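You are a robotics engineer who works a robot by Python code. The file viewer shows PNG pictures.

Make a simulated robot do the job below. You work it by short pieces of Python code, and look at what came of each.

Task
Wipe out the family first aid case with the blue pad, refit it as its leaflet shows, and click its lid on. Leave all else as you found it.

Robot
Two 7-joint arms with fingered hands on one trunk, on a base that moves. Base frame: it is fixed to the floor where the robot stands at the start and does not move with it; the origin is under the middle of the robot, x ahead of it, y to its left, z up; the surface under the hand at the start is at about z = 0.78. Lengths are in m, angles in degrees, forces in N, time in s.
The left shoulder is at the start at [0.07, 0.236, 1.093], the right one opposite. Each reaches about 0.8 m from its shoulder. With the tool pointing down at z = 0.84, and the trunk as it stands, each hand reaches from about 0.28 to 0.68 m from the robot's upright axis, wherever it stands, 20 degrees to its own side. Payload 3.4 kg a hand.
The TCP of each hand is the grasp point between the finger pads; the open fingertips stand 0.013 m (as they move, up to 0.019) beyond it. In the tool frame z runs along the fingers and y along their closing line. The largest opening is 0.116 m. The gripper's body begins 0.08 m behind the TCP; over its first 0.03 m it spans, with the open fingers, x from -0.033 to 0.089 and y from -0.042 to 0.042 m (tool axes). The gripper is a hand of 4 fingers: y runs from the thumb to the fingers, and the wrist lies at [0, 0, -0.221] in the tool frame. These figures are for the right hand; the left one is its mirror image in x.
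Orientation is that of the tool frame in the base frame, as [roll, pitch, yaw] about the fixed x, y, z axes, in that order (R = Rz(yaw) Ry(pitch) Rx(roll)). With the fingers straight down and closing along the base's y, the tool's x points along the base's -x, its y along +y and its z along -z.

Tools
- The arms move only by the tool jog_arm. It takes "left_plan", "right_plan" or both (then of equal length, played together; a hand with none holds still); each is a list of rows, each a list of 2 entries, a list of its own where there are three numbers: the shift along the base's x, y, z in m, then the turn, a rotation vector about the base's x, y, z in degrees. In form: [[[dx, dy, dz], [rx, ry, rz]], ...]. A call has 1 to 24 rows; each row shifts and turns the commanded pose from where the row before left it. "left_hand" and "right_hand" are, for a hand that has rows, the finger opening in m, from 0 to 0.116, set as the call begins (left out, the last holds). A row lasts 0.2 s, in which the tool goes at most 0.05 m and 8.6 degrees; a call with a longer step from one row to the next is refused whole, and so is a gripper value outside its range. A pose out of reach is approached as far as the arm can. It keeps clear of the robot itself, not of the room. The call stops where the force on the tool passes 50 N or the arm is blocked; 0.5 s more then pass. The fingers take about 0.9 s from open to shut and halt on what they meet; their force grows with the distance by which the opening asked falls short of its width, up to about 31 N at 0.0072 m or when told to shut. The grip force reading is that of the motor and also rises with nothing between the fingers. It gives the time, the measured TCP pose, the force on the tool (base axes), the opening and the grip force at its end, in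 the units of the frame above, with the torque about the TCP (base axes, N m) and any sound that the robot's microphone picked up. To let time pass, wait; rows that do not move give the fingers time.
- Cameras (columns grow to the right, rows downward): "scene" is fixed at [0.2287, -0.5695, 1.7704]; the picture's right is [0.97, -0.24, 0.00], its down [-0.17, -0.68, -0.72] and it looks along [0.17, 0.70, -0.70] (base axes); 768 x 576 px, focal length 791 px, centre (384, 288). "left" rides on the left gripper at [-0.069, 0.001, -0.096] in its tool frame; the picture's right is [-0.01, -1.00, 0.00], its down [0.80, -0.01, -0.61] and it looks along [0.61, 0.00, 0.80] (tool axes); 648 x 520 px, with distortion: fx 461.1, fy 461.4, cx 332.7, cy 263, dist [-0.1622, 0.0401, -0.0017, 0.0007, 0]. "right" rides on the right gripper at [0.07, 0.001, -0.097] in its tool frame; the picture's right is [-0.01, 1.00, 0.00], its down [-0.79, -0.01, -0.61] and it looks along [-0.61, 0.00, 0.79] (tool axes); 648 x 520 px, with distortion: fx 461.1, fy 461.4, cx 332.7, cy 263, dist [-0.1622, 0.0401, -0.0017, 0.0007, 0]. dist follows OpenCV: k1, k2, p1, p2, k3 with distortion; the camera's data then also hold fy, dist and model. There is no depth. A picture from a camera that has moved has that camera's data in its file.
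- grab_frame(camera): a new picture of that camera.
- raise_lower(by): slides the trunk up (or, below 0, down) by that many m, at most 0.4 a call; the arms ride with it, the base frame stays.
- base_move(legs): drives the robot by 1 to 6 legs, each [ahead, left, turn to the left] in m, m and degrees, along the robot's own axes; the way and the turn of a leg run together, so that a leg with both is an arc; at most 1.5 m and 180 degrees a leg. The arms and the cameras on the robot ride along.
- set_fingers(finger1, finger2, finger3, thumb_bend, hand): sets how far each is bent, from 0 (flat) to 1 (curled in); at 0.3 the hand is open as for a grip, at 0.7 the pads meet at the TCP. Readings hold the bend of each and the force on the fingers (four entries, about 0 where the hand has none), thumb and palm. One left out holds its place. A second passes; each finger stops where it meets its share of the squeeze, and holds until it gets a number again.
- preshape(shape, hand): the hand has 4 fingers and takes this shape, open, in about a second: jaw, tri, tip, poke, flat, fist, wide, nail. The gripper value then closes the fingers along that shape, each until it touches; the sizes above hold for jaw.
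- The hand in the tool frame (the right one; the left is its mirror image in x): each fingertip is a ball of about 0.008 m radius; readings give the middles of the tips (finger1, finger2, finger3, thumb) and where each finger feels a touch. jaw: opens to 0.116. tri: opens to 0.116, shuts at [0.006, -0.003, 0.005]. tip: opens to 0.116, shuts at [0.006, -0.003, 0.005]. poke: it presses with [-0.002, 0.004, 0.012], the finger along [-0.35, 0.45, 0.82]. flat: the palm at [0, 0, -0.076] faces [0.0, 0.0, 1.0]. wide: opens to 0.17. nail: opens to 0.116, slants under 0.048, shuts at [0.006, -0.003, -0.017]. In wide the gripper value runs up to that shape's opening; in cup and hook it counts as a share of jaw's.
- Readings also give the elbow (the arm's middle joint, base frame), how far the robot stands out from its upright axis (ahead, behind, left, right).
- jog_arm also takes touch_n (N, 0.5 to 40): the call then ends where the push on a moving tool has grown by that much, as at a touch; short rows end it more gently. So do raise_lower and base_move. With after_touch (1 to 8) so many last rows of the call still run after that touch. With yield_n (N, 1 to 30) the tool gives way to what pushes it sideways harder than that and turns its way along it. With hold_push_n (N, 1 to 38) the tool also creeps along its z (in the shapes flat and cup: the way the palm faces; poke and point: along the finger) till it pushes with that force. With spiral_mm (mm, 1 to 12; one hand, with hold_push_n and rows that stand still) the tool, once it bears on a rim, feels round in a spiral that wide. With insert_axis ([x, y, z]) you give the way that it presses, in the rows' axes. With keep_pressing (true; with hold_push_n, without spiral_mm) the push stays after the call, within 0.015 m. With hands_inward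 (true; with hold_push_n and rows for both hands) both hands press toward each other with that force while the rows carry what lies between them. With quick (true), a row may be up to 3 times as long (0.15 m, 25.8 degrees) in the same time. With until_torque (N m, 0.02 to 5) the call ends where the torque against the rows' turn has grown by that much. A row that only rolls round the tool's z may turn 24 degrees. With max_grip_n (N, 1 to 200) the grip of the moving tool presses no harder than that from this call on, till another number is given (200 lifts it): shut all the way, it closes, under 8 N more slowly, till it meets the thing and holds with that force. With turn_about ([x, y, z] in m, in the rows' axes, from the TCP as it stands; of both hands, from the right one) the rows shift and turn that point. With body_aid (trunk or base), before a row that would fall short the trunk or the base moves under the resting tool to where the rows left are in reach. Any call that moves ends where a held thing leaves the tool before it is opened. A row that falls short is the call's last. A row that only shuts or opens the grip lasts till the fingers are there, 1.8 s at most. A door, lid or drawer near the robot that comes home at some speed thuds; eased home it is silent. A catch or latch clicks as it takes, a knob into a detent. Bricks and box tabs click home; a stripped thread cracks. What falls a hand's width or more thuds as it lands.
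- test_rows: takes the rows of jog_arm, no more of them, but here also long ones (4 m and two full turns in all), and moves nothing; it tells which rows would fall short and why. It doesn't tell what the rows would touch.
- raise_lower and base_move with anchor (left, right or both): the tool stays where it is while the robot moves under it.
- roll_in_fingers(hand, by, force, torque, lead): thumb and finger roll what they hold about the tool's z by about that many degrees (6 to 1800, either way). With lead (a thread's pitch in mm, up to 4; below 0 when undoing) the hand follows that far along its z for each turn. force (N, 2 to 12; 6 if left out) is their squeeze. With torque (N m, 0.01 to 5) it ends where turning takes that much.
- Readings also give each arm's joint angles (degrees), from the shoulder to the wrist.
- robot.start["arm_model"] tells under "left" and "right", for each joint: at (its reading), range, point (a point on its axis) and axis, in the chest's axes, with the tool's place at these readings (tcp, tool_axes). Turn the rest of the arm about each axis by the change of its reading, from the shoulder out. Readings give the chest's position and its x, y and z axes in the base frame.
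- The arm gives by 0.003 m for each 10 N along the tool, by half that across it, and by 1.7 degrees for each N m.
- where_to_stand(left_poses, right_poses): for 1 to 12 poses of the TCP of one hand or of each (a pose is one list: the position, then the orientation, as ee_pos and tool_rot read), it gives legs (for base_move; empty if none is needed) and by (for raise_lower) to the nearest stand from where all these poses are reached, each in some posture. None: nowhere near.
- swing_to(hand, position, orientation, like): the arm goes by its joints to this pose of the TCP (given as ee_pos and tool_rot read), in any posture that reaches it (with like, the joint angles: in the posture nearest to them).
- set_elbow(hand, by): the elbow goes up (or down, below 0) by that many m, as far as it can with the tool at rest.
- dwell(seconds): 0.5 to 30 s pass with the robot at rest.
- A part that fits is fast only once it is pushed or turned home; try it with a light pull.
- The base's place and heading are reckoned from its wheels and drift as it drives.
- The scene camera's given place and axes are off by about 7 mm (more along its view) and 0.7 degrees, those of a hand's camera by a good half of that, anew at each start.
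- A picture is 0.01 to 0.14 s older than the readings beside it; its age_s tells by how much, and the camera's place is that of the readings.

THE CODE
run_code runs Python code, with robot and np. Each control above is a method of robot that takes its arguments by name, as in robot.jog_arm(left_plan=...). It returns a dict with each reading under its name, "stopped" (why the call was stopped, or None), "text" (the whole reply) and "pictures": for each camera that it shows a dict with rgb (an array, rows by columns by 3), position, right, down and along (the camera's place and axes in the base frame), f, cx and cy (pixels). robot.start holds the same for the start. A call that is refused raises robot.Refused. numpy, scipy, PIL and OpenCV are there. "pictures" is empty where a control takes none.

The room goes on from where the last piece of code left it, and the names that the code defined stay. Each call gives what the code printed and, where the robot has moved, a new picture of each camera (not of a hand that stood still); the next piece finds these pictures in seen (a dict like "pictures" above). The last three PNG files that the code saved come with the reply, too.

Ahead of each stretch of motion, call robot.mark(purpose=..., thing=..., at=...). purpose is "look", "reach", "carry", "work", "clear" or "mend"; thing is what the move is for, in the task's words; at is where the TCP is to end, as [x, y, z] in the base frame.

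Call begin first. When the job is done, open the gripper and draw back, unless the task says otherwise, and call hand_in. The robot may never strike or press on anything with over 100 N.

Request:
begin()

```text
The code runs in /workdir/runs/start0.
t: 0.0
left_ee_pos: [0.353, 0.3177, 0.9883]
left_tool_rot: [-179.9, -0.1, 180.0]
left_ft_force: [0.1, -0.4, -0.7]
left_torque: [0.02, 0.03, 0.01]
left_finger_gap: 0.1157
left_finger_force: 0.0
left_shape: jaw
left_bend: [0.3, 0.3, 0.3, 0.3]
left_finger forces: [0.0, 0.0, 0.0, 0.0, 0.0, 0.1]
left_fingertips: [[-0.0182, 0.0668, 0.005], [0.0194, 0.0658, 0.0042], [0.0194, -0.0664, 0.0052], [-0.0189, -0.0651, 0.0051]]
left_joint angles: [-1.4, 111.1, 17.5, 125.9, -63.8, 89.8, -50.6]
left_elbow: [0.0997, 0.4883, 1.1993]
right_ee_pos: [0.4737, 0.0292, 0.9549]
right_tool_rot: [-179.9, -0.1, 180.0]
right_ft_force: [-0.6, 0.2, 0.1]
right_torque: [0.03, -0.01, 0.03]
right_finger_gap: 0.1158
right_finger_force: 0.2
right_shape: jaw
right_bend: [0.3, 0.3, 0.3, 0.3]
right_finger forces: [0.0, 0.0, 0.1, 0.0, 0.0, 0.0]
right_fingertips: [[0.0192, 0.0655, 0.0051], [-0.0189, 0.0661, 0.0047], [-0.019, -0.0666, 0.0051], [0.0187, -0.0661, 0.0055]]
right_joint angles: [97.9, 7.8, -84.9, 77.1, -83.7, 97.7, 160.1]
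right_elbow: [0.3427, -0.246, 1.1338]
trunk travel left (down, up): [-0.6, 0.34]
robot x, y, heading: [-0.003, 0.0017, 0.2]
stands out: [0.519, 0.263, 0.565, 0.306]
chest position: [0.0037, 0.0015, 1.093]
chest axes: [[1.0, 0.0, -0.0024], [0.0, 1.0, -0.0014], [0.0024, 0.0014, 1.0]]
at 0 s; pictures: scene, right, left
```

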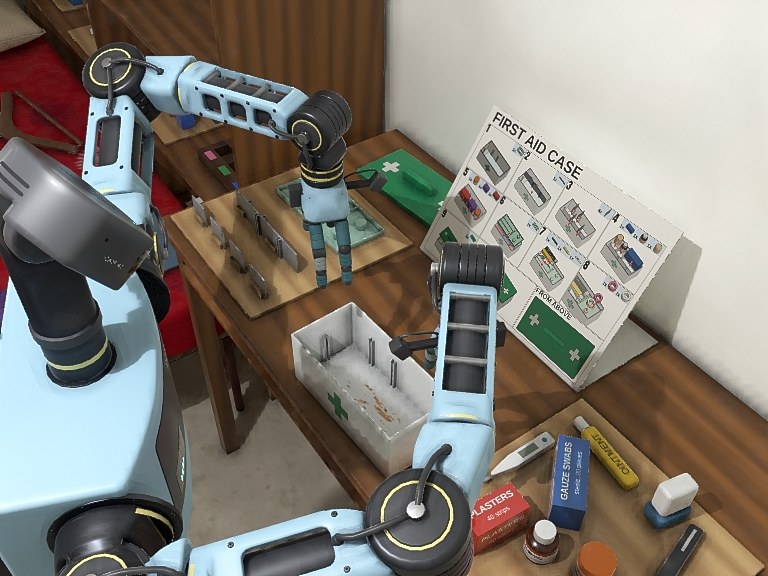

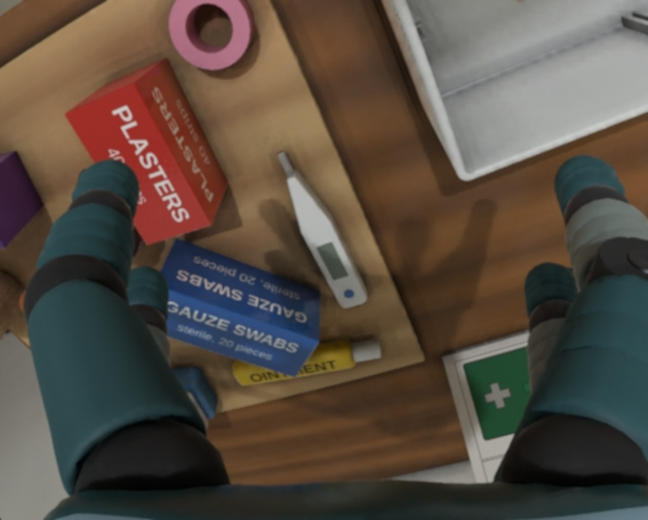

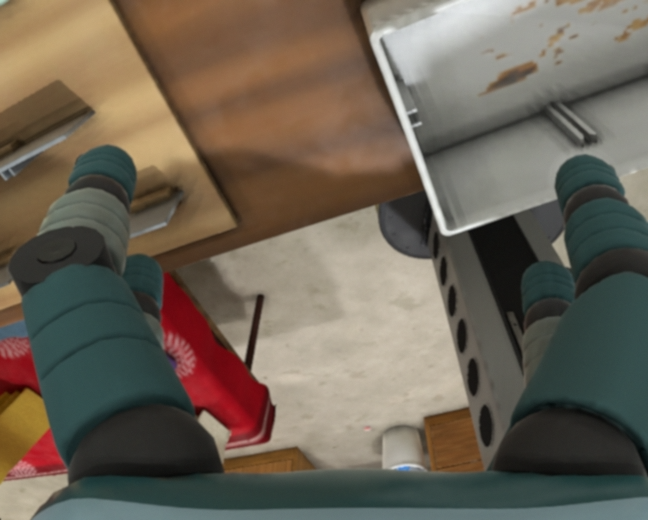

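```python
from PIL import Image
import cv2, json
s=robot.start
print(s.keys())
for k,v in s['pictures'].items():
    print(k,{a:(b if a!='rgb' else b.shape) for a,b in v.items()})
print(s['arm_model'])
def save(img,name,box=None,sc=1):
    im=Image.fromarray(img)
    if box: im=im.crop(box)
    if sc!=1: im=im.resize((int(im.width*sc),int(im.height*sc)),Image.LANCZOS)
    im.save(name)
P0=s['pictures']
save(P0['scene']['rgb'],'a.png',(410,90,700,400),4)
save(P0['scene']['rgb'],'b.png',(150,130,460,340),4)
save(P0['scene']['rgb'],'c.png',(440,380,768,576),4)
```

```text
dict_keys(['stopped', 'text', 't', 'left_ee_pos', 'left_tool_rot', 'left_ft_force', 'left_torque', 'left_finger_gap', 'left_finger_force', 'left_shape', 'left_bend', 'left_finger forces', 'left_fingertips', 'left_joint angles', 'left_elbow', 'right_ee_pos', 'right_tool_rot', 'right_ft_force', 'right_torque', 'right_finger_gap', 'right_finger_force', 'right_shape', 'right_bend', 'right_finger forces', 'right_fingertips', 'right_joint angles', 'right_elbow', 'trunk travel left (down, up)', 'robot x, y, heading', 'stands out', 'chest position', 'chest axes', 'pictures', 'arm_model'])
scene {'position': array([ 0.2287, -0.5695,  1.7704]), 'right': array([ 0.9711, -0.2386,  0.    ]), 'down': array([-0.1661, -0.6759, -0.718 ]), 'along': array([ 0.1713,  0.6973, -0.696 ]), 'f': 791.3, 'cx': 384.0, 'cy': 288.0, 'age_s': 0.028, 'rgb': (576, 768, 3)}
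right {'position': array([0.4052, 0.031 , 1.0537]), 'right': array([ 9.7e-03,  1.0e+00, -8.0e-04]), 'down': array([ 0.7964, -0.0072,  0.6047]), 'along': array([ 0.6047, -0.0064, -0.7965]), 'f': 461.1, 'cx': 332.7, 'cy': 263.0, 'fy': 461.4, 'dist': array([-0.1622,  0.0401, -0.0017,  0.0007,  0.    ]), 'model': 'radial', 'age_s': 0.027, 'rgb': (520, 648, 3)}
left {'position': array([0.4231, 0.3179, 1.0828]), 'right': array([ 0.0086, -1.    ,  0.0018]), 'down': array([-0.7947, -0.0056,  0.607 ]), 'along': array([-0.6068, -0.0067, -0.7947]), 'f': 461.1, 'cx': 332.7, 'cy': 263.0, 'fy': 461.4, 'dist': array([-0.1622,  0.0401, -0.0017,  0.0007,  0.    ]), 'model': 'radial', 'age_s': 0.029, 'rgb': (520, 648, 3)}
{'left': {'at': [-1.38, 111.08, 17.46, 125.88, -63.84, 89.8, -50.64], 'range': [[-66.0, 170.0], [-23.0, 147.0], [-147.0, 147.0], [2.0, 144.0], [-164.0, 164.0], [-115.0, 115.0], [-172.0, 172.0]], 'point': [[0.0673, 0.1677, 0.0005], [0.0673, 0.2346, 0.0006], [0.068, 0.3111, 0.0302], [0.097, 0.4865, 0.1067], [0.1884, 0.4448, 0.1193], [0.3479, 0.3139, 0.119], [0.3481, 0.314, 0.064]], 'axis': [[0.0, -1.0, -0.0014], [0.9998, 0.0, -0.0217], [-0.0078, -0.9326, -0.3609], [0.2807, 0.3443, -0.8959], [-0.7731, 0.6343, 0.0015], [0.6343, 0.7731, 0.0039], [-0.004, -0.0017, 1.0]], 'slides': [False, False, False, False, False, False, False], 'tcp': [0.3488, 0.3143, -0.1024], 'tool_axes': [[-1.0, 0.0001, -0.004], [0.0001, 1.0, 0.0017], [0.004, 0.0017, -1.0]]}, 'right': {'at': [97.94, 7.79, -84.87, 77.08, -83.73, 97.72, 160.06], 'range': [[-66.0, 170.0], [-23.0, 147.0], [-147.0, 147.0], [2.0, 144.0], [-164.0, 164.0], [-115.0, 115.0], [-172.0, 172.0]], 'point': [[0.0673, -0.1707, 0.0], [0.0673, -0.2376, -0.0001], [0.1478, -0.2487, 0.0113], [0.3391, -0.2464, 0.0411], [0.3985, -0.1661, 0.0576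], [0.4681, 0.0261, 0.0859], [0.4683, 0.0262, 0.0309]], 'axis': [[0.0, -1.0, -0.0014], [0.1405, 0.0014, -0.9901], [0.9809, -0.1357, 0.139], [-0.152, -0.09, 0.9843], [0.3373, 0.9313, 0.1372], [-0.9401, 0.3409, -0.0029], [0.0038, 0.0018, -1.0]], 'slides': [False, False, False, False, False, False, False], 'tcp': [0.4689, 0.0265, -0.1355], 'tool_axes': [[-1.0, -0.0001, -0.0038], [-0.0001, 1.0, 0.0018], [0.0038, 0.0018, -1.0]]}}
at 0 s; pictures: a.png, b.png, c.png
```

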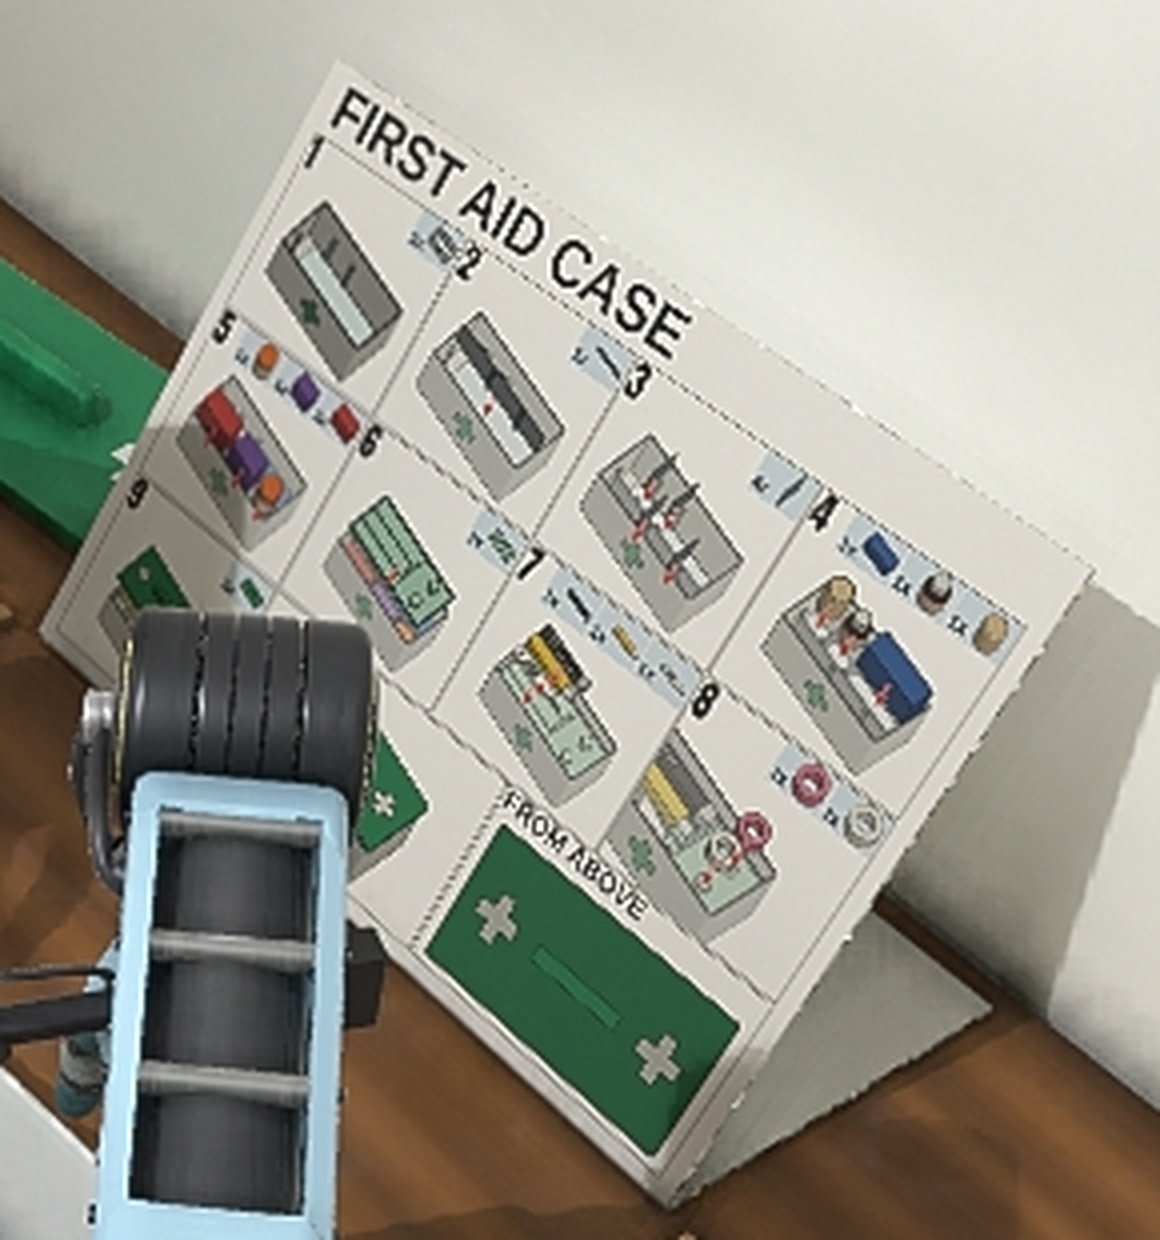

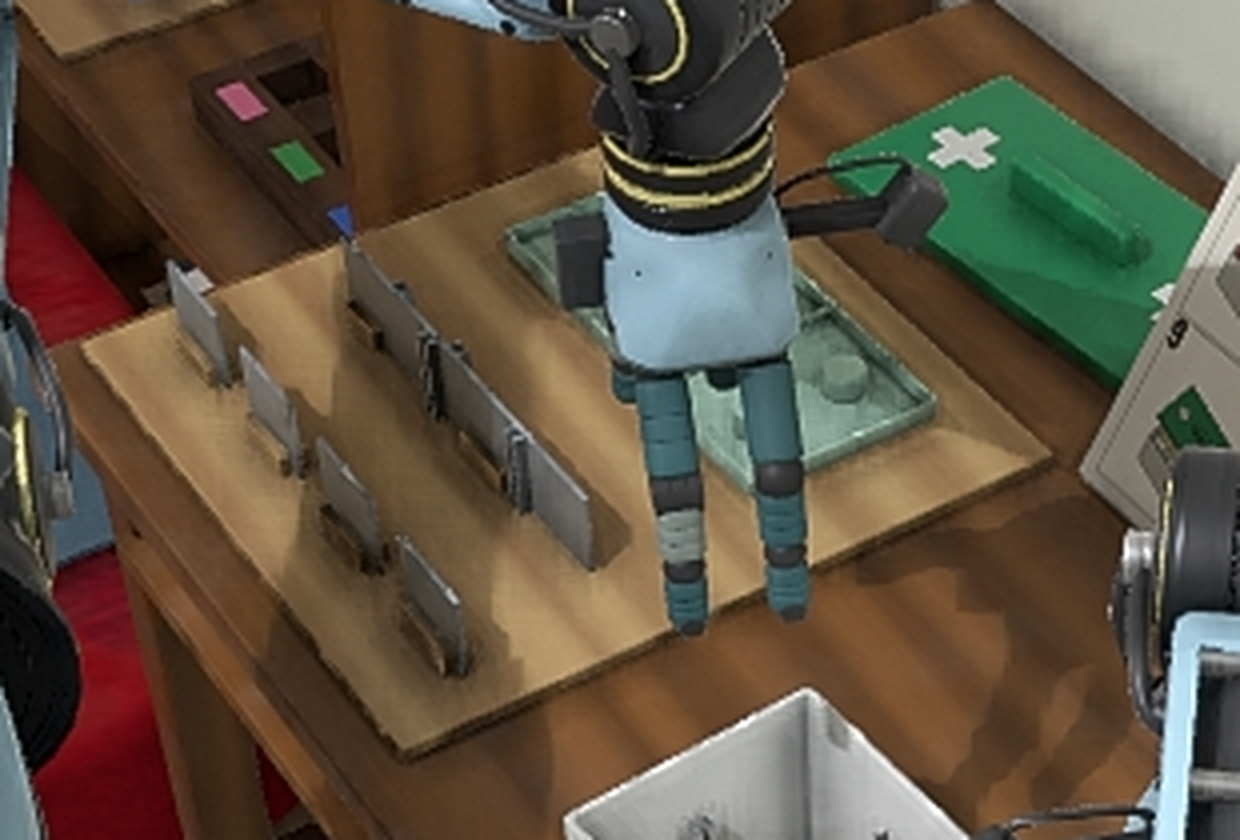

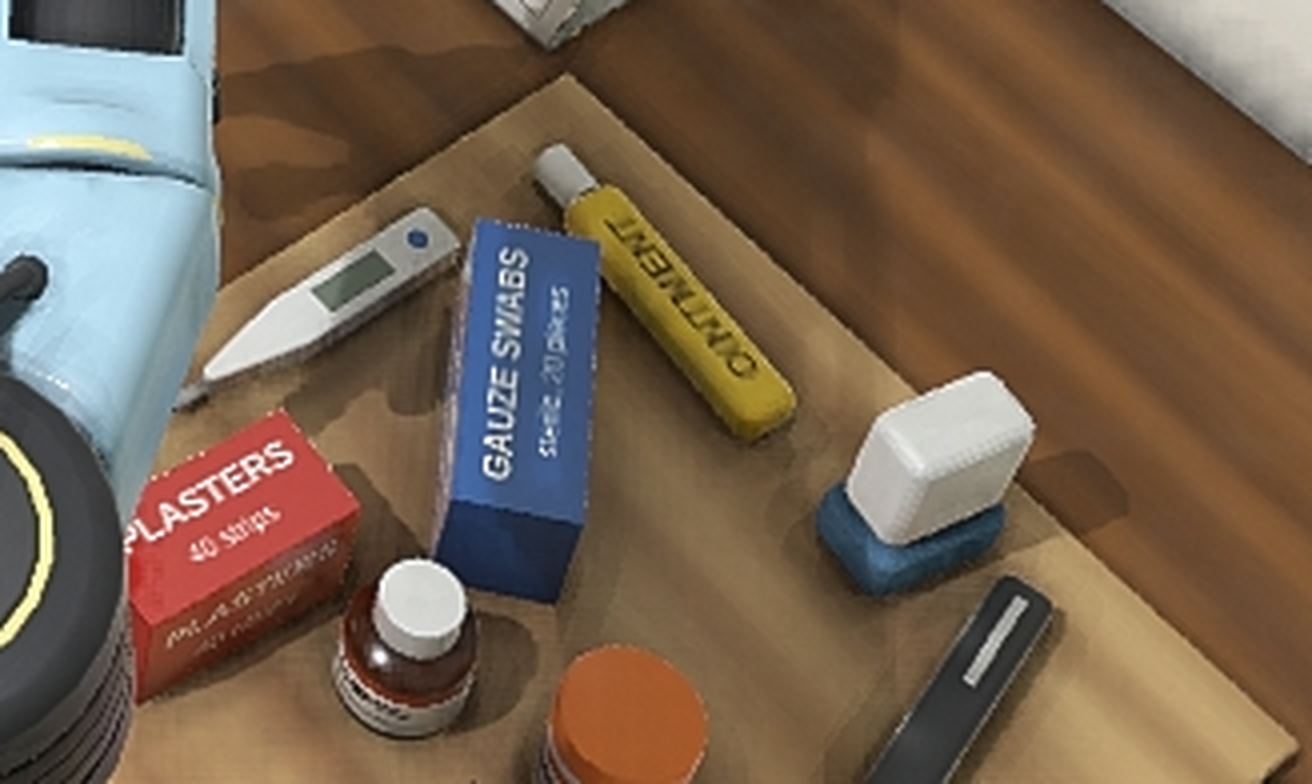

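```python
from scipy.spatial.transform import Rotation as Rot
np.set_printoptions(precision=4,suppress=True,linewidth=150)
def Kd(p):
    K=np.array([[p['f'],0,p['cx']],[0,p.get('fy',p['f']),p['cy']],[0,0,1.]])
    d=np.array(p.get('dist',np.zeros(5)),float)
    return K,d
def camR(p):
    R=np.array([p['right'],p['down'],p['along']],float)
    u,_,vt=np.linalg.svd(R); return u@vt
def ray(p,uv):
    K,d=Kd(p)
    n=cv2.undistortPointsIter(np.array(uv,float).reshape(-1,1,2),K,d,None,None,(cv2.TERM_CRITERIA_COUNT|cv2.TERM_CRITERIA_EPS,50,1e-9)).reshape(-1,2)
    v=np.c_[n,np.ones(len(n))]@camR(p)
    return v/np.linalg.norm(v,axis=1,keepdims=True)
def onz(p,uv,z):
    v=ray(p,uv); o=np.array(p['position'])
    r=o+v*((z-o[2])/v[:,2])[:,None]
    return r[0] if np.ndim(uv)==1 else r
def proj(p,X):
    X=np.array(X,float); one=X.ndim==1
    K,d=Kd(p); c=(X.reshape(-1,3)-p['position'])@camR(p).T
    x=c[:,0]/c[:,2]; y=c[:,1]/c[:,2]; r2=x*x+y*y
    k=1+d[0]*r2+d[1]*r2*r2
    xd=x*k+2*d[2]*x*y+d[3]*(r2+2*x*x); yd=y*k+d[2]*(r2+2*y*y)+2*d[3]*x*y
    uv=np.c_[K[0,0]*xd+K[0,2],K[1,1]*yd+K[1,2]]
    uv[(c[:,2]<=0.005)|(r2>2.0)]=-1e4
    return uv[0] if one else uv
def tri(*obs):
    A=np.zeros((3,3));b=np.zeros(3)
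    for p,uv in obs:
        v=ray(p,uv)[0]; M=np.eye(3)-np.outer(v,v); A+=M; b+=M@p['position']
    X=np.linalg.solve(A,b)
    return X,[np.round(proj(p,X)-uv,1) for p,uv in obs]
def plane_img(p,o,ex,ey,w,h,res):
    us=np.arange(0,w,res); vs=np.arange(0,h,res)
    U,V=np.meshgrid(us,vs)
    X=np.array(o)+U[...,None]*np.array(ex)+V[...,None]*np.array(ey)
    uv=proj(p,X.reshape(-1,3)).reshape(len(vs),len(us),2).astype(np.float32)
    return cv2.remap(p['rgb'],uv[...,0],uv[...,1],cv2.INTER_CUBIC)
sc=P0['scene']
for n,uv,z in [('tbl near-left',(163,217),.78),('tbl far-left',(395,130),.78),('tbl front',(365,508),.78),('boardL',(171,217),.786),('boardL',(252,318),.786),('boardL',(412,244),.786),('boardR',(582,399),.786),('boardR',(764,566),.786),
  ('leaf bl',(420,249),.78),('leaf br',(577,391),.78)]:
    print(n,onz(sc,uv,z))
print(tri((sc,(291,335)),(P0['left'],(447,235))))
print(tri((sc,(351,302)),(P0['left'],(372,35))))
print(tri((sc,(582,399)),(P0['right'],(424,362))))
print(tri((sc,(544.5,440)),(P0['right'],(348,293))))
print(tri((sc,(252,318)),(P0['left'],(238,227))))
im=plane_img(sc,[1.1,1.0,.785],[0,-1,0],[-1,0,0],1.6,1.1,0.00125)
Image.fromarray(im).save('a.png')
```

```text
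tbl near-left [0.0954 0.7235 0.78  ]
tbl far-left [0.6193 0.916  0.78  ]
tbl front [0.3413 0.0001 0.78  ]
boardL [0.1115 0.7119 0.786 ]
boardL [0.2328 0.3989 0.786 ]
boardL [0.5512 0.5204 0.786 ]
boardR [0.7118 0.1011 0.786 ]
boardR [ 0.8301 -0.2111  0.786 ]
leaf bl [0.564  0.5095 0.78  ]
leaf br [0.7136 0.1219 0.78  ]
(array([0.2865, 0.2556, 0.88  ]), [array([0.6, 0.3]), array([-0.9,  1.5])])
(array([0.3881, 0.3011, 0.8833]), [array([-0.4, -0.1]), array([ 0.6, -1.7])])
(array([0.7143, 0.1052, 0.7864]), [array([ 0.5, -2.5]), array([-3.2, -3.3])])
(array([0.6235, 0.0383, 0.7981]), [array([ 1. , -1.8]), array([-2.1, -3.6])])
(array([0.2342, 0.3881, 0.7946]), [array([1. , 0.8]), array([-1.6,  2.4])])
at 0 s; pictures: a.png
```

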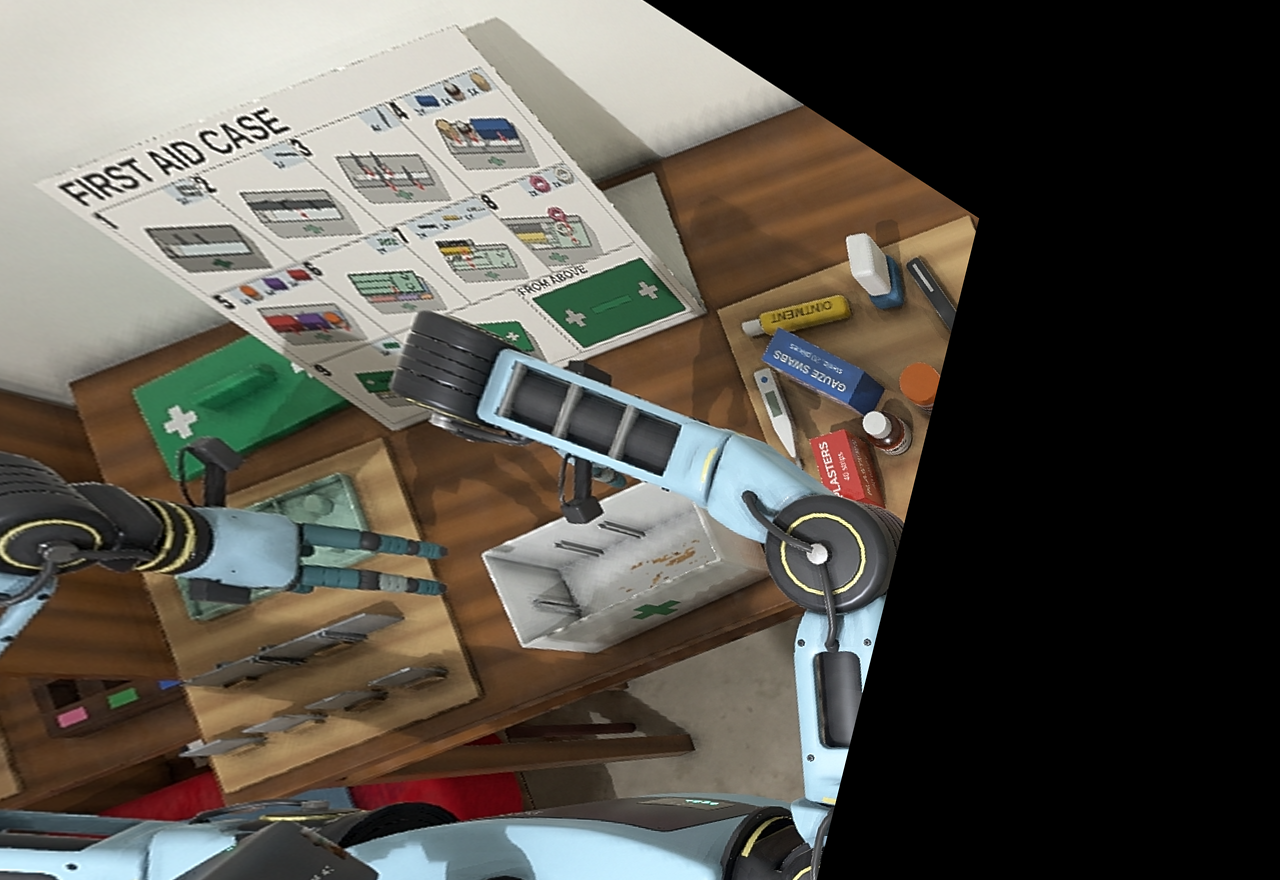

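```python
fr=[robot.grab_frame(camera='scene') for i in range(6)]
print(fr[0].keys(), fr[0]['text'])
ims=[f['pictures']['scene']['rgb'].astype(float) for f in fr]
avg=np.mean(ims,0); print(np.std(ims,0).mean())
src=np.float32([[494.3,105],[683.5,232],[577,391.5],[420,249]])
W,H=1680,1360
M=cv2.getPerspectiveTransform(src,np.float32([[0,0],[W,0],[W,H],[0,H]]))
L=cv2.warpPerspective(avg.astype(np.uint8),M,(W,H),flags=cv2.INTER_LANCZOS4)
Image.fromarray(L).save('a.png')
save(avg.astype(np.uint8),'b.png',(280,290,450,490),6)
```

```text
dict_keys(['stopped', 'text', 'taken', 'pictures']) taken
0.6713924732858086
at 0 s; pictures: a.png, b.png
```

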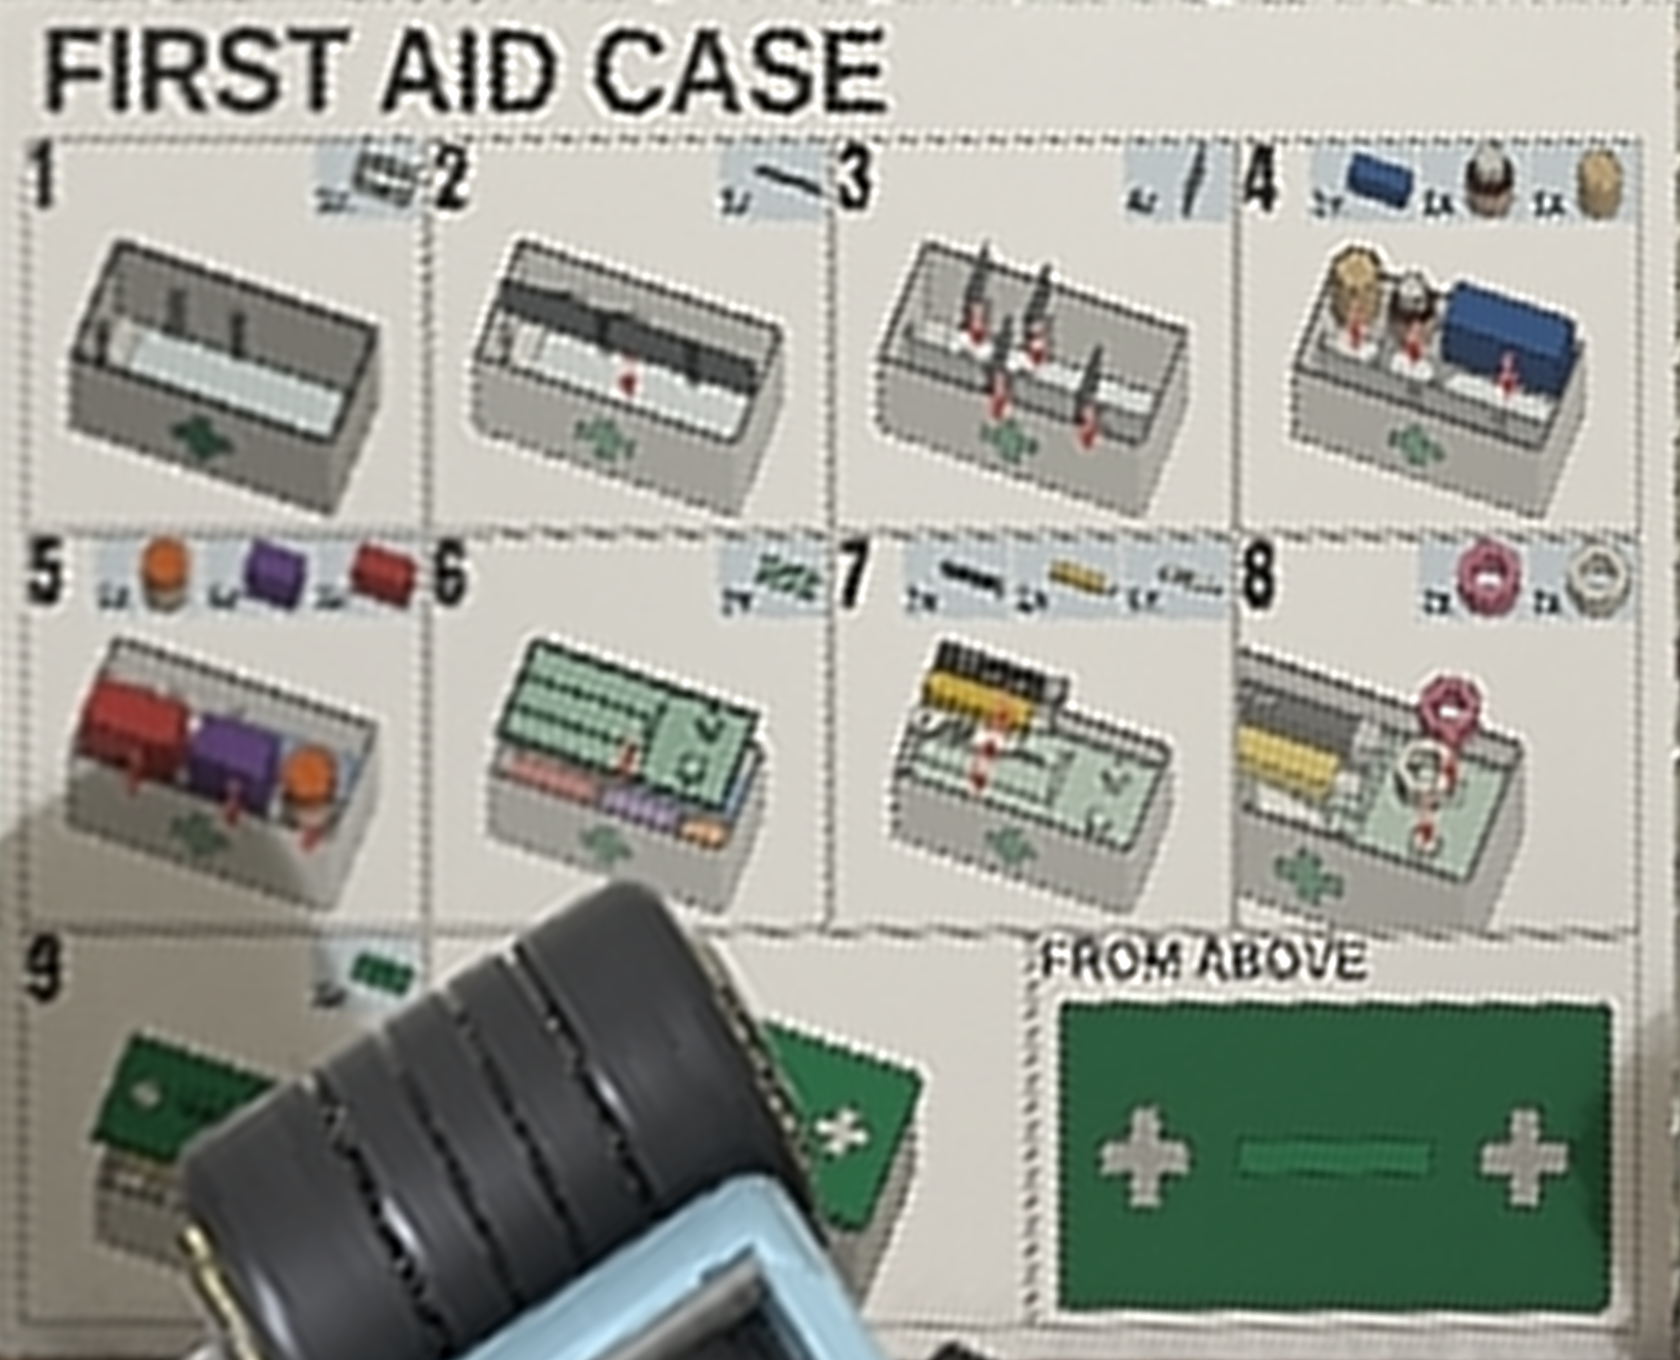

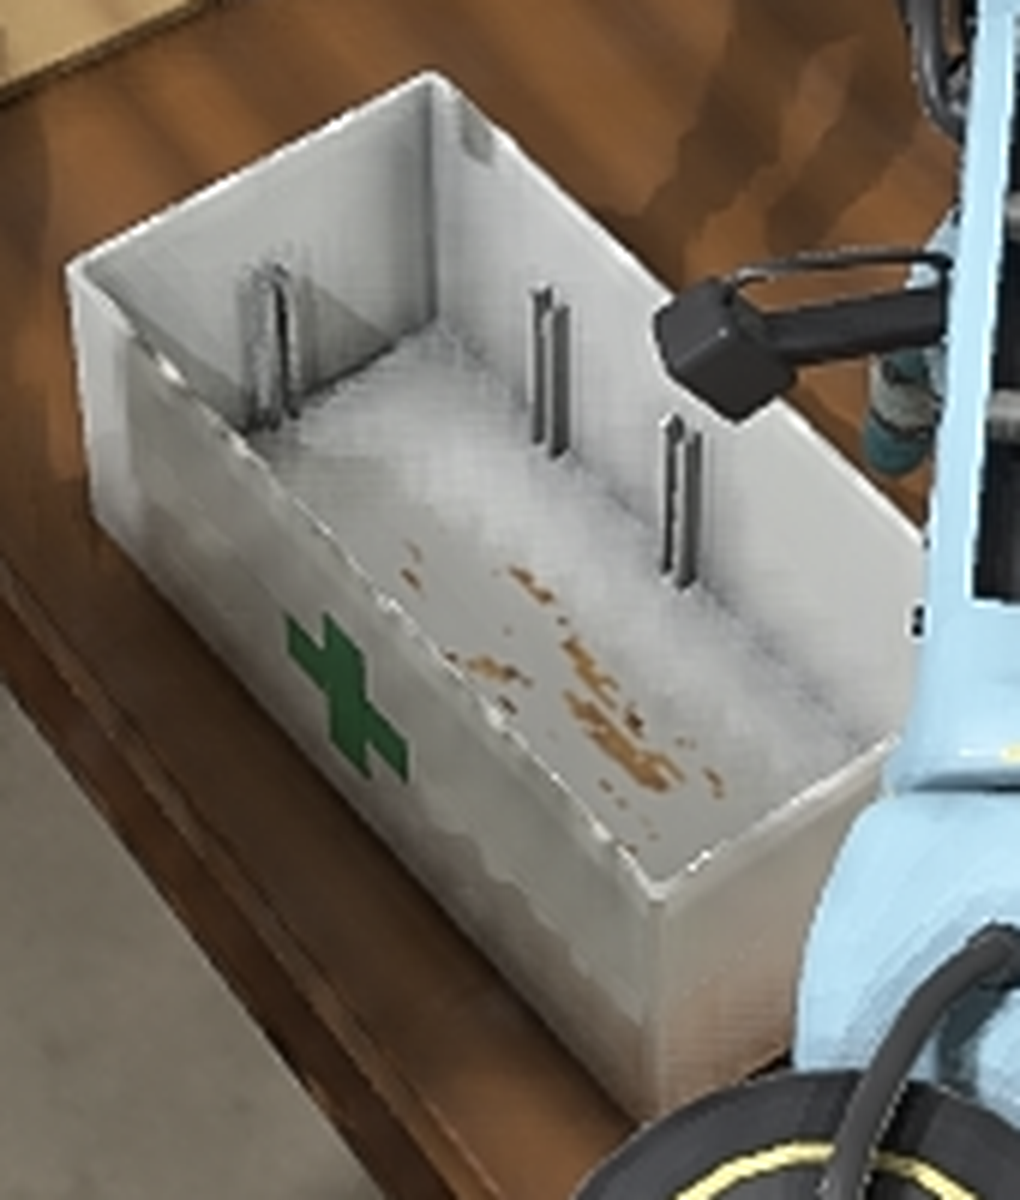

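```python
TH=np.radians(21.0)
def Rz(a): 
    a=np.radians(a); return np.array([[np.cos(a),-np.sin(a),0],[np.sin(a),np.cos(a),0],[0,0,1]])
def T(X): return np.array(X)@Rz(21.0)      # base -> table axes
def B(X): return np.array(X)@Rz(21.0).T
def c6(u,v): return (280+(u+.5)/6-.5,290+(v+.5)/6-.5)
for n,uv,z in [('case FL',c6(68,268),.88),('case BL',c6(432,70),.88),('case FR',c6(655,900),.88),('case FL bot',c6(95,520),.78),('case FR bot',c6(650,1130),.78),
   ('tbl near-left',(163,217),.78),('tbl far-left',(395,130),.78),('tbl front',(365,508),.78),('pad top',(674,486),.835),('pad bot corner',(657,528),.786),
   ('lid handle',(420,180),.815),('tray',(330,212),.80),('long div L',(237,190),.84),('long div R',(297,253),.84),('sd1',(197,201),.84),('sd4',(257,270),.84),
   ('oint',(608,453),.80),('torch',(683,548),.80),('jar',(597,560),.84),('chest front',(188,500),1.0),('chest front',(165,350),1.1)]:
    print(n,T(onz(sc,uv,z)))
pr=P0['right'];pl=P0['left']
print('case BR',T(onz(pr,(465,181),.88)))
for n,uv,z in [('pink',(210,28),.8),('purple',(5,190),.83),('roll',(5,300),.82)]: print(n,T(onz(pr,uv,z)))
for n,uv,z in [('wheel',(405,230),.05),('beam',(432,250),.2),('beam',(485,460),.2),('beam',(432,250),.3),('beam',(485,460),.3)]: print(n,(onz(pl,uv,z)))
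save(pl['rgb'],'a.png',(330,0,648,520),2.5)
save(sc['rgb'],'b.png',(0,100,300,576),2.5)
def pose(u,v,z,yaw): return list(map(float,B([u,v,z])))+[180,0,yaw+21]
r=robot.where_to_stand(right_poses=[pose(.66,-.36,.83,180),pose(.41,0,.83,180),pose(.67,-.23,.8,180)],left_poses=[pose(.41,0,.83,90),pose(.6,.45,.81,90),pose(.4,.59,.83,90)])
print(r['text'])
r=robot.where_to_stand(right_poses=[pose(.66,-.36,.83,180),pose(.41,0,.83,180),pose(.67,-.23,.8,180)])
print(r['text'])
r=robot.where_to_stand(left_poses=[pose(.78,.48,.81,90),pose(.41,0,.9,90)])
print(r['text'])
```

```text
case FL [0.3593 0.1384 0.88  ]
case BL [0.4741 0.1452 0.88  ]
case FR [ 0.3712 -0.1044  0.88  ]
case FL bot [0.3586 0.139  0.78  ]
case FR bot [ 0.3727 -0.1008  0.78  ]
tbl near-left [0.3484 0.6413 0.78  ]
tbl far-left [0.9065 0.6332 0.78  ]
tbl front [ 0.3187 -0.1222  0.78  ]
pad top [ 0.6624 -0.36    0.835 ]
pad bot corner [ 0.6263 -0.3774  0.786 ]
lid handle [0.8105 0.4114 0.815 ]
tray [0.616 0.444 0.8  ]
long div L [0.4791 0.5609 0.84  ]
long div R [0.4816 0.3355 0.84  ]
sd1 [0.4006 0.5734 0.84  ]
sd4 [0.4024 0.3366 0.84  ]
oint [ 0.6513 -0.2593  0.8   ]
torch [ 0.6233 -0.4198  0.8   ]
jar [ 0.4972 -0.3773  0.84  ]
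chest front [ 0.0961 -0.1125  1.    ]
chest front [0.1444 0.0127 1.1   ]
case BR [ 0.4921 -0.0968  0.88  ]
pink [ 0.4032 -0.1904  0.8   ]
purple [ 0.4263 -0.3393  0.83  ]
roll [ 0.4972 -0.4224  0.82  ]
wheel [-0.2529  0.1161  0.05  ]
beam [-0.2106  0.0749  0.2   ]
beam [-1.2051 -0.2857  0.2   ]
beam [-0.1388  0.1024  0.3   ]
beam [-1.0207 -0.2173  0.3   ]
legs: [[0.15, 0.075, 0.0], [0.0, 0.0, 15.0]]
by: 0.0
legs: [[0.15, 0.075, 0.0], [0.0, 0.0, 15.0]]
by: 0.0
legs: [[0.15, 0.225, 0.0]]
by: 0.0
at 0 s; pictures: scene, a.png, b.png
```

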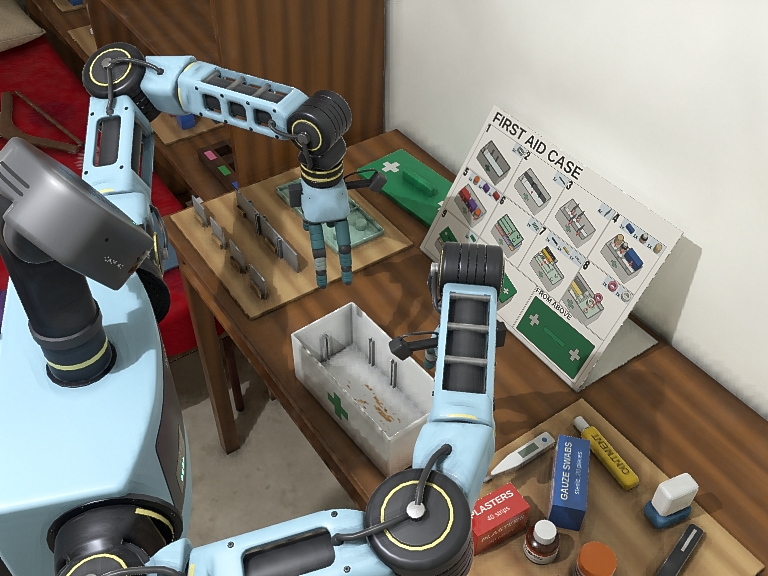

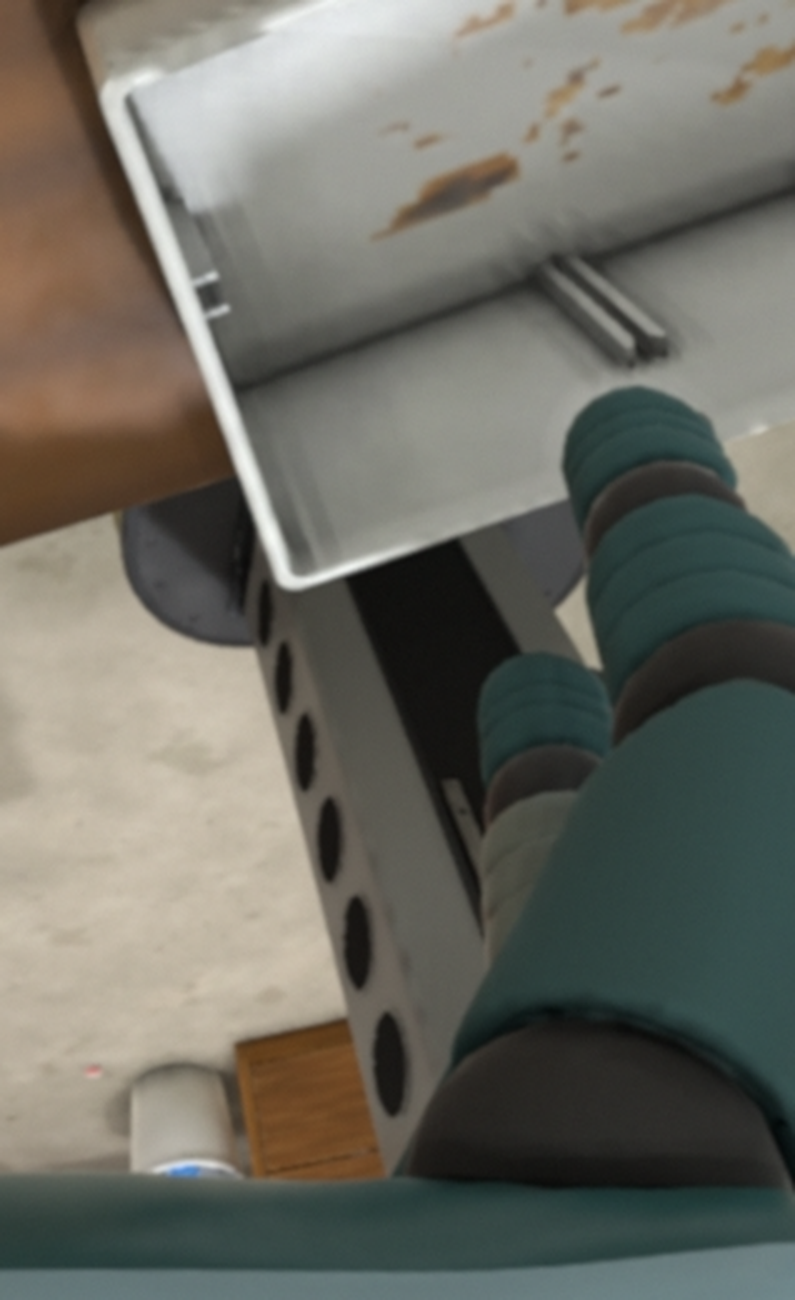

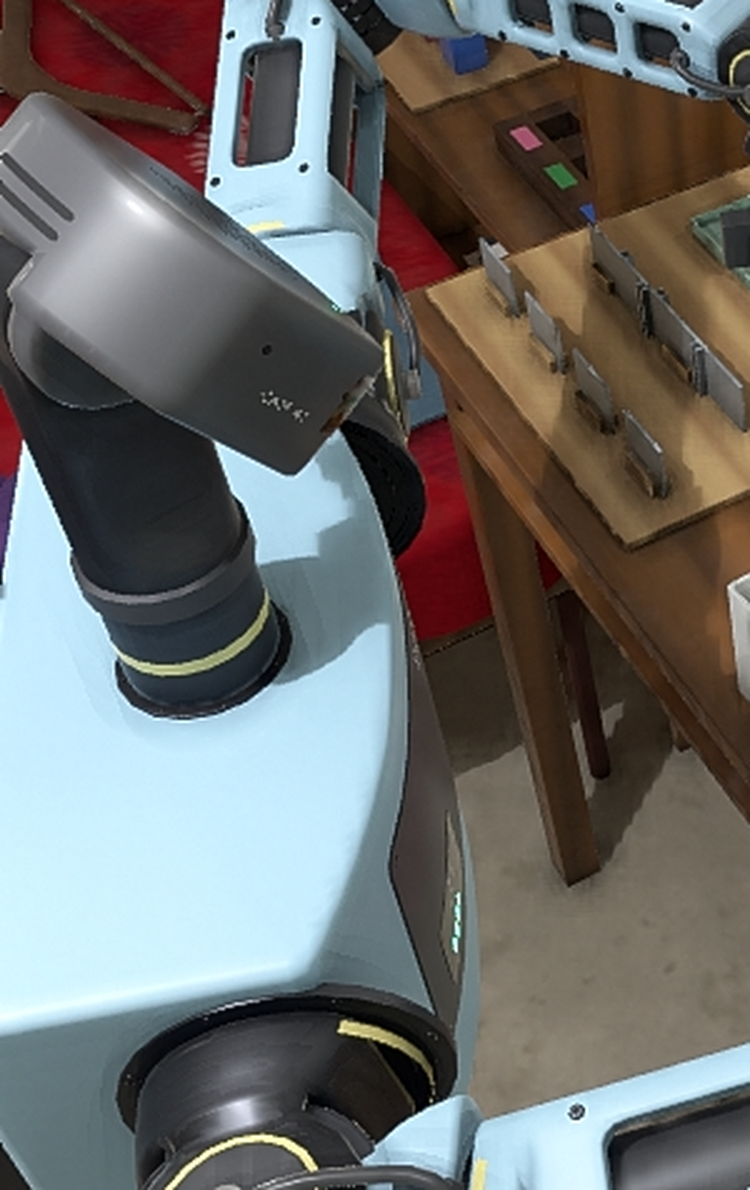

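```python
from scipy.optimize import least_squares
AM=s['arm_model']
def fk(h,q,full=False):
    m=AM[h]; R=np.eye(3); t=np.zeros(3); pts=[]
    for i in range(7):
        a=np.array(m['axis'][i]); a=a/np.linalg.norm(a); p=np.array(m['point'][i])
        pts.append(R@p+t)
        Ri=Rot.from_rotvec(a*np.radians(q[i]-m['at'][i])).as_matrix()
        t=R@(p-Ri@p)+t; R=R@Ri
    P=R@np.array(m['tcp'])+t; Rt=R@np.array(m['tool_axes']).T
    return (P,Rt,np.array(pts)) if full else (P,Rt)
def eul(r): return Rot.from_euler('xyz',r,degrees=True).as_matrix()
def ik(h,P,Rt,q0):
    rg=np.array(AM[h]['range']); mid=rg.mean(1); half=(rg[:,1]-rg[:,0])/2
    def f(q):
        p,R=fk(h,q)
        return np.r_[(p-P)*1000,Rot.from_matrix(R@Rt.T).as_rotvec()*200,0.5*((q-mid)/half)**3]
    r=least_squares(f,np.clip(q0,rg[:,0]+.1,rg[:,1]-.1),bounds=(rg[:,0],rg[:,1]))
    return r.x,np.linalg.norm(r.fun[:6])
for dz in (0,0.1):
  st=np.array([0.10,0.02,1.093+dz]); print('dz',dz)
  for h,n,X,yaw in [('right','pad',(.655,-.36,.825),180),('right','pad up',(.6,-.3,.96),180),('right','caseL',(.42,.1,.82),180),('right','caseR',(.40,-.06,.82),180),('right','caseR up',(.40,-.06,.96),180),('right','caseR 270',(.40,-.06,.96),270),('right','caseR 360',(.40,-.06,.96),360),('right','pink',(.40,-.19,.8),270),
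    ('left','sd4',(.40,.33,.83),270),('left','sd1',(.40,.57,.83),270),('left','tray',(.616,.44,.81),270),('left','case',(.42,.02,.95),270),('left','case',(.45,.08,.95),360),('left','case',(.39,-.05,.95),180),('left','case',(.39,-.05,.95),360)]:
    q,e=ik(h,np.array(X)-st,eul([180,0,yaw]),np.array(AM[h]['at']))
    print(h,n,yaw,np.round(q),round(e,1),'elbow',fk(h,q,True)[2][3]+st)
```

```text
dz 0
right pad 180 [ 87.  52. -94.  68. -89.  83. 106.] 0.0 elbow [ 0.3575 -0.416   1.0813]
right pad up 180 [ 111.   58. -103.   90.  -79.   95.  121.] 0.0 elbow [ 0.328  -0.4337  1.1489]
right caseL 180 [ 132.  -17. -129.  102.  -43.   43.  172.] 0.0 elbow [ 0.3698 -0.117   1.2495]
right caseR 180 [  42.   31.  -59.  133. -120.  115.  172.] 5.7 elbow [ 0.3431 -0.3392  0.9198]
right caseR up 180 [ 139.   33. -115.  131.  -55.   70.  172.] 0.0 elbow [ 0.3363 -0.3451  1.2685]
right caseR 270 270 [119.  38. -97. 131. -66.  84.  90.] 0.0 elbow [ 0.3733 -0.3628  1.2031]
right caseR 360 360 [118.  38. -97. 131. -66.  84.   0.] 0.0 elbow [ 0.3741 -0.3631  1.2012]
right pink 270 [  73.   71.  -91.  142. -106.   84.   72.] 0.0 elbow [ 0.2785 -0.4669  1.0594]
left sd4 270 [  2. 108. -17. 141. -90.  66.  48.] 0.0 elbow [0.192  0.5168 1.1726]
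left sd1 270 [ 33. 115. -58. 106. -74.  63.  -6.] 0.0 elbow [0.1297 0.5129 1.18  ]
left tray 270 [-59. 132.  25.  76. -56.  59.   7.] 0.0 elbow [0.3459 0.4482 1.1723]
left case 270 [-66. 147.  84. 126. -70.  76.  91.] 38.0 elbow [0.392  0.3795 1.1911]
left case 360 [ -66.  147.   84.  126.  -75.   84. -172.] 33.4 elbow [0.3921 0.3795 1.1909]
left case 180 [-66. 147.  85. 130. -71.  66.   6.] 85.2 elbow [0.3918 0.3795 1.1915]
left case 360 [ -66.  147.   85.  131.  -72.   66. -172.] 85.4 elbow [0.3918 0.3794 1.1917]
dz 0.1
right pad 180 [ 73.  47. -89.  60. -95.  74. 103.] 0.0 elbow [ 0.365  -0.3988  1.1316]
right pad up 180 [ 93.  60. -96.  93. -89.  87. 123.] 0.0 elbow [ 0.3296 -0.4395  1.199 ]
right caseL 180 [  43.    1.  -76.   95. -137.  102.  172.] 0.0 elbow [ 0.3589 -0.1953  0.9969]
right caseR 180 [  44.   37.  -78.  125. -129.   96.  172.] 0.0 elbow [ 0.3358 -0.3576  1.0267]
right caseR up 180 [ 143.   15. -136.  134.  -58.   42.  172.] 0.0 elbow [ 0.346  -0.2704  1.3952]
right caseR 270 270 [ 102.   37. -103.  134.  -87.   79.   95.] 0.0 elbow [ 0.3986 -0.3596  1.2372]
right caseR 360 360 [ 102.   37. -103.  134.  -87.   79.    5.] 0.0 elbow [ 0.3987 -0.3597  1.2367]
right pink 270 [  52.   66.  -89.  132. -124.   76.   70.] 0.0 elbow [ 0.2777 -0.4551  1.1089]
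left sd4 270 [  26.   87.  -57.  133. -114.   70.   50.] 0.0 elbow [0.1979 0.5265 1.1671]
left sd1 270 [ 13. 106. -54. 100. -78.  48.  -4.] 0.0 elbow [0.172  0.524  1.2484]
left tray 270 [-66. 147.   5.  76. -29.  36.  -6.] 16.6 elbow [0.3895 0.4014 1.262 ]
left case 270 [-66. 147.  66. 131. -82.  59.  92.] 52.2 elbow [0.3944 0.3814 1.2827]
left case 360 [ -66.  147.   64.  130.  -88.   65. -172.] 30.0 elbow [0.3945 0.3818 1.2818]
left case 180 [-66. 147.  68. 135. -83.  51.   7.] 100.3 elbow [0.3942 0.3812 1.2835]
left case 360 [ -66.  147.   68.  135.  -84.   51. -172.] 100.3 elbow [0.3942 0.3811 1.2835]
at 0 s; pictures: none, as the robot has not moved
```

```python
LOG=[]   # every picture with its readings
def keep(r,name,cams=('left','right','scene')):
    out={}
    for c in cams:
        p=r['pictures'].get(c) if r.get('pictures') else None
        if p is None: p=robot.grab_frame(camera=c)['pictures'][c]
        p=dict(p); p['cam']=c; p['name']=name
        if c!='scene':
            p['ee']=np.array(r[c+'_ee_pos']); p['rot']=np.array(r[c+'_tool_rot']); p['tips']=np.array(r[c+'_fingertips'])
        out[c]=p; PICS[name+'_'+c[0]]=p
    return out
PICS={}
keep(s,'s0')
robot.mark(purpose='reach',thing='blue pad',at=[0.74,-0.10,0.83])
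r=robot.raise_lower(by=0.08); print(r['stopped'])
r=robot.base_move(legs=[[0.083,0.033,22.5]]); print(r['text'])
cur=r
k=keep(r,'s1')
```

```text
None
t: 3.5
left_ee_pos: [0.2816, 0.478, 1.0677]
left_tool_rot: [-179.8, -0.2, -157.4]
left_ft_force: [0.1, -0.4, -0.1]
left_torque: [0.05, 0.01, -0.01]
left_finger_gap: 0.1157
left_finger_force: 0.1
left_shape: jaw
left_bend: [0.3, 0.3, 0.3, 0.3]
left_finger forces: [0.0, 0.0, 0.0, 0.0, 0.0, 0.0]
left_fingertips: [[-0.0182, 0.0668, 0.005], [0.0194, 0.0658, 0.0042], [0.0194, -0.0664, 0.0052], [-0.0189, -0.0651, 0.0051]]
left_joint angles: [-1.4, 111.1, 17.6, 125.9, -63.7, 89.8, -50.6]
left_elbow: [-0.02, 0.537, 1.2795]
right_ee_pos: [0.5005, 0.26, 1.0352]
right_tool_rot: [-180.0, -0.2, -157.3]
right_ft_force: [-0.3, -0.7, -0.5]
right_torque: [-0.02, 0.03, -0.01]
right_finger_gap: 0.1158
right_finger_force: 0.1
right_shape: jaw
right_bend: [0.3, 0.3, 0.3, 0.3]
right_finger forces: [0.0, 0.0, 0.0, 0.0, 0.1, 0.0]
right_fingertips: [[0.0192, 0.0655, 0.0051], [-0.0189, 0.0661, 0.0047], [-0.019, -0.0666, 0.0051], [0.0187, -0.0661, 0.0055]]
right_joint angles: [98.1, 7.7, -85.1, 76.9, -83.5, 97.6, 160.0]
right_elbow: [0.4864, -0.0471, 1.2117]
trunk travel left (down, up): [-0.68, 0.26]
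robot x, y, heading: [0.0798, 0.0462, 22.7]
stands out: [0.52, 0.263, 0.566, 0.305]
chest position: [0.0786, 0.0525, 1.1733]
chest axes: [[0.9233, 0.3841, -0.003], [-0.3841, 0.9233, -0.002], [0.002, 0.003, 1.0]]
at 3 s; pictures: scene, right, left
```

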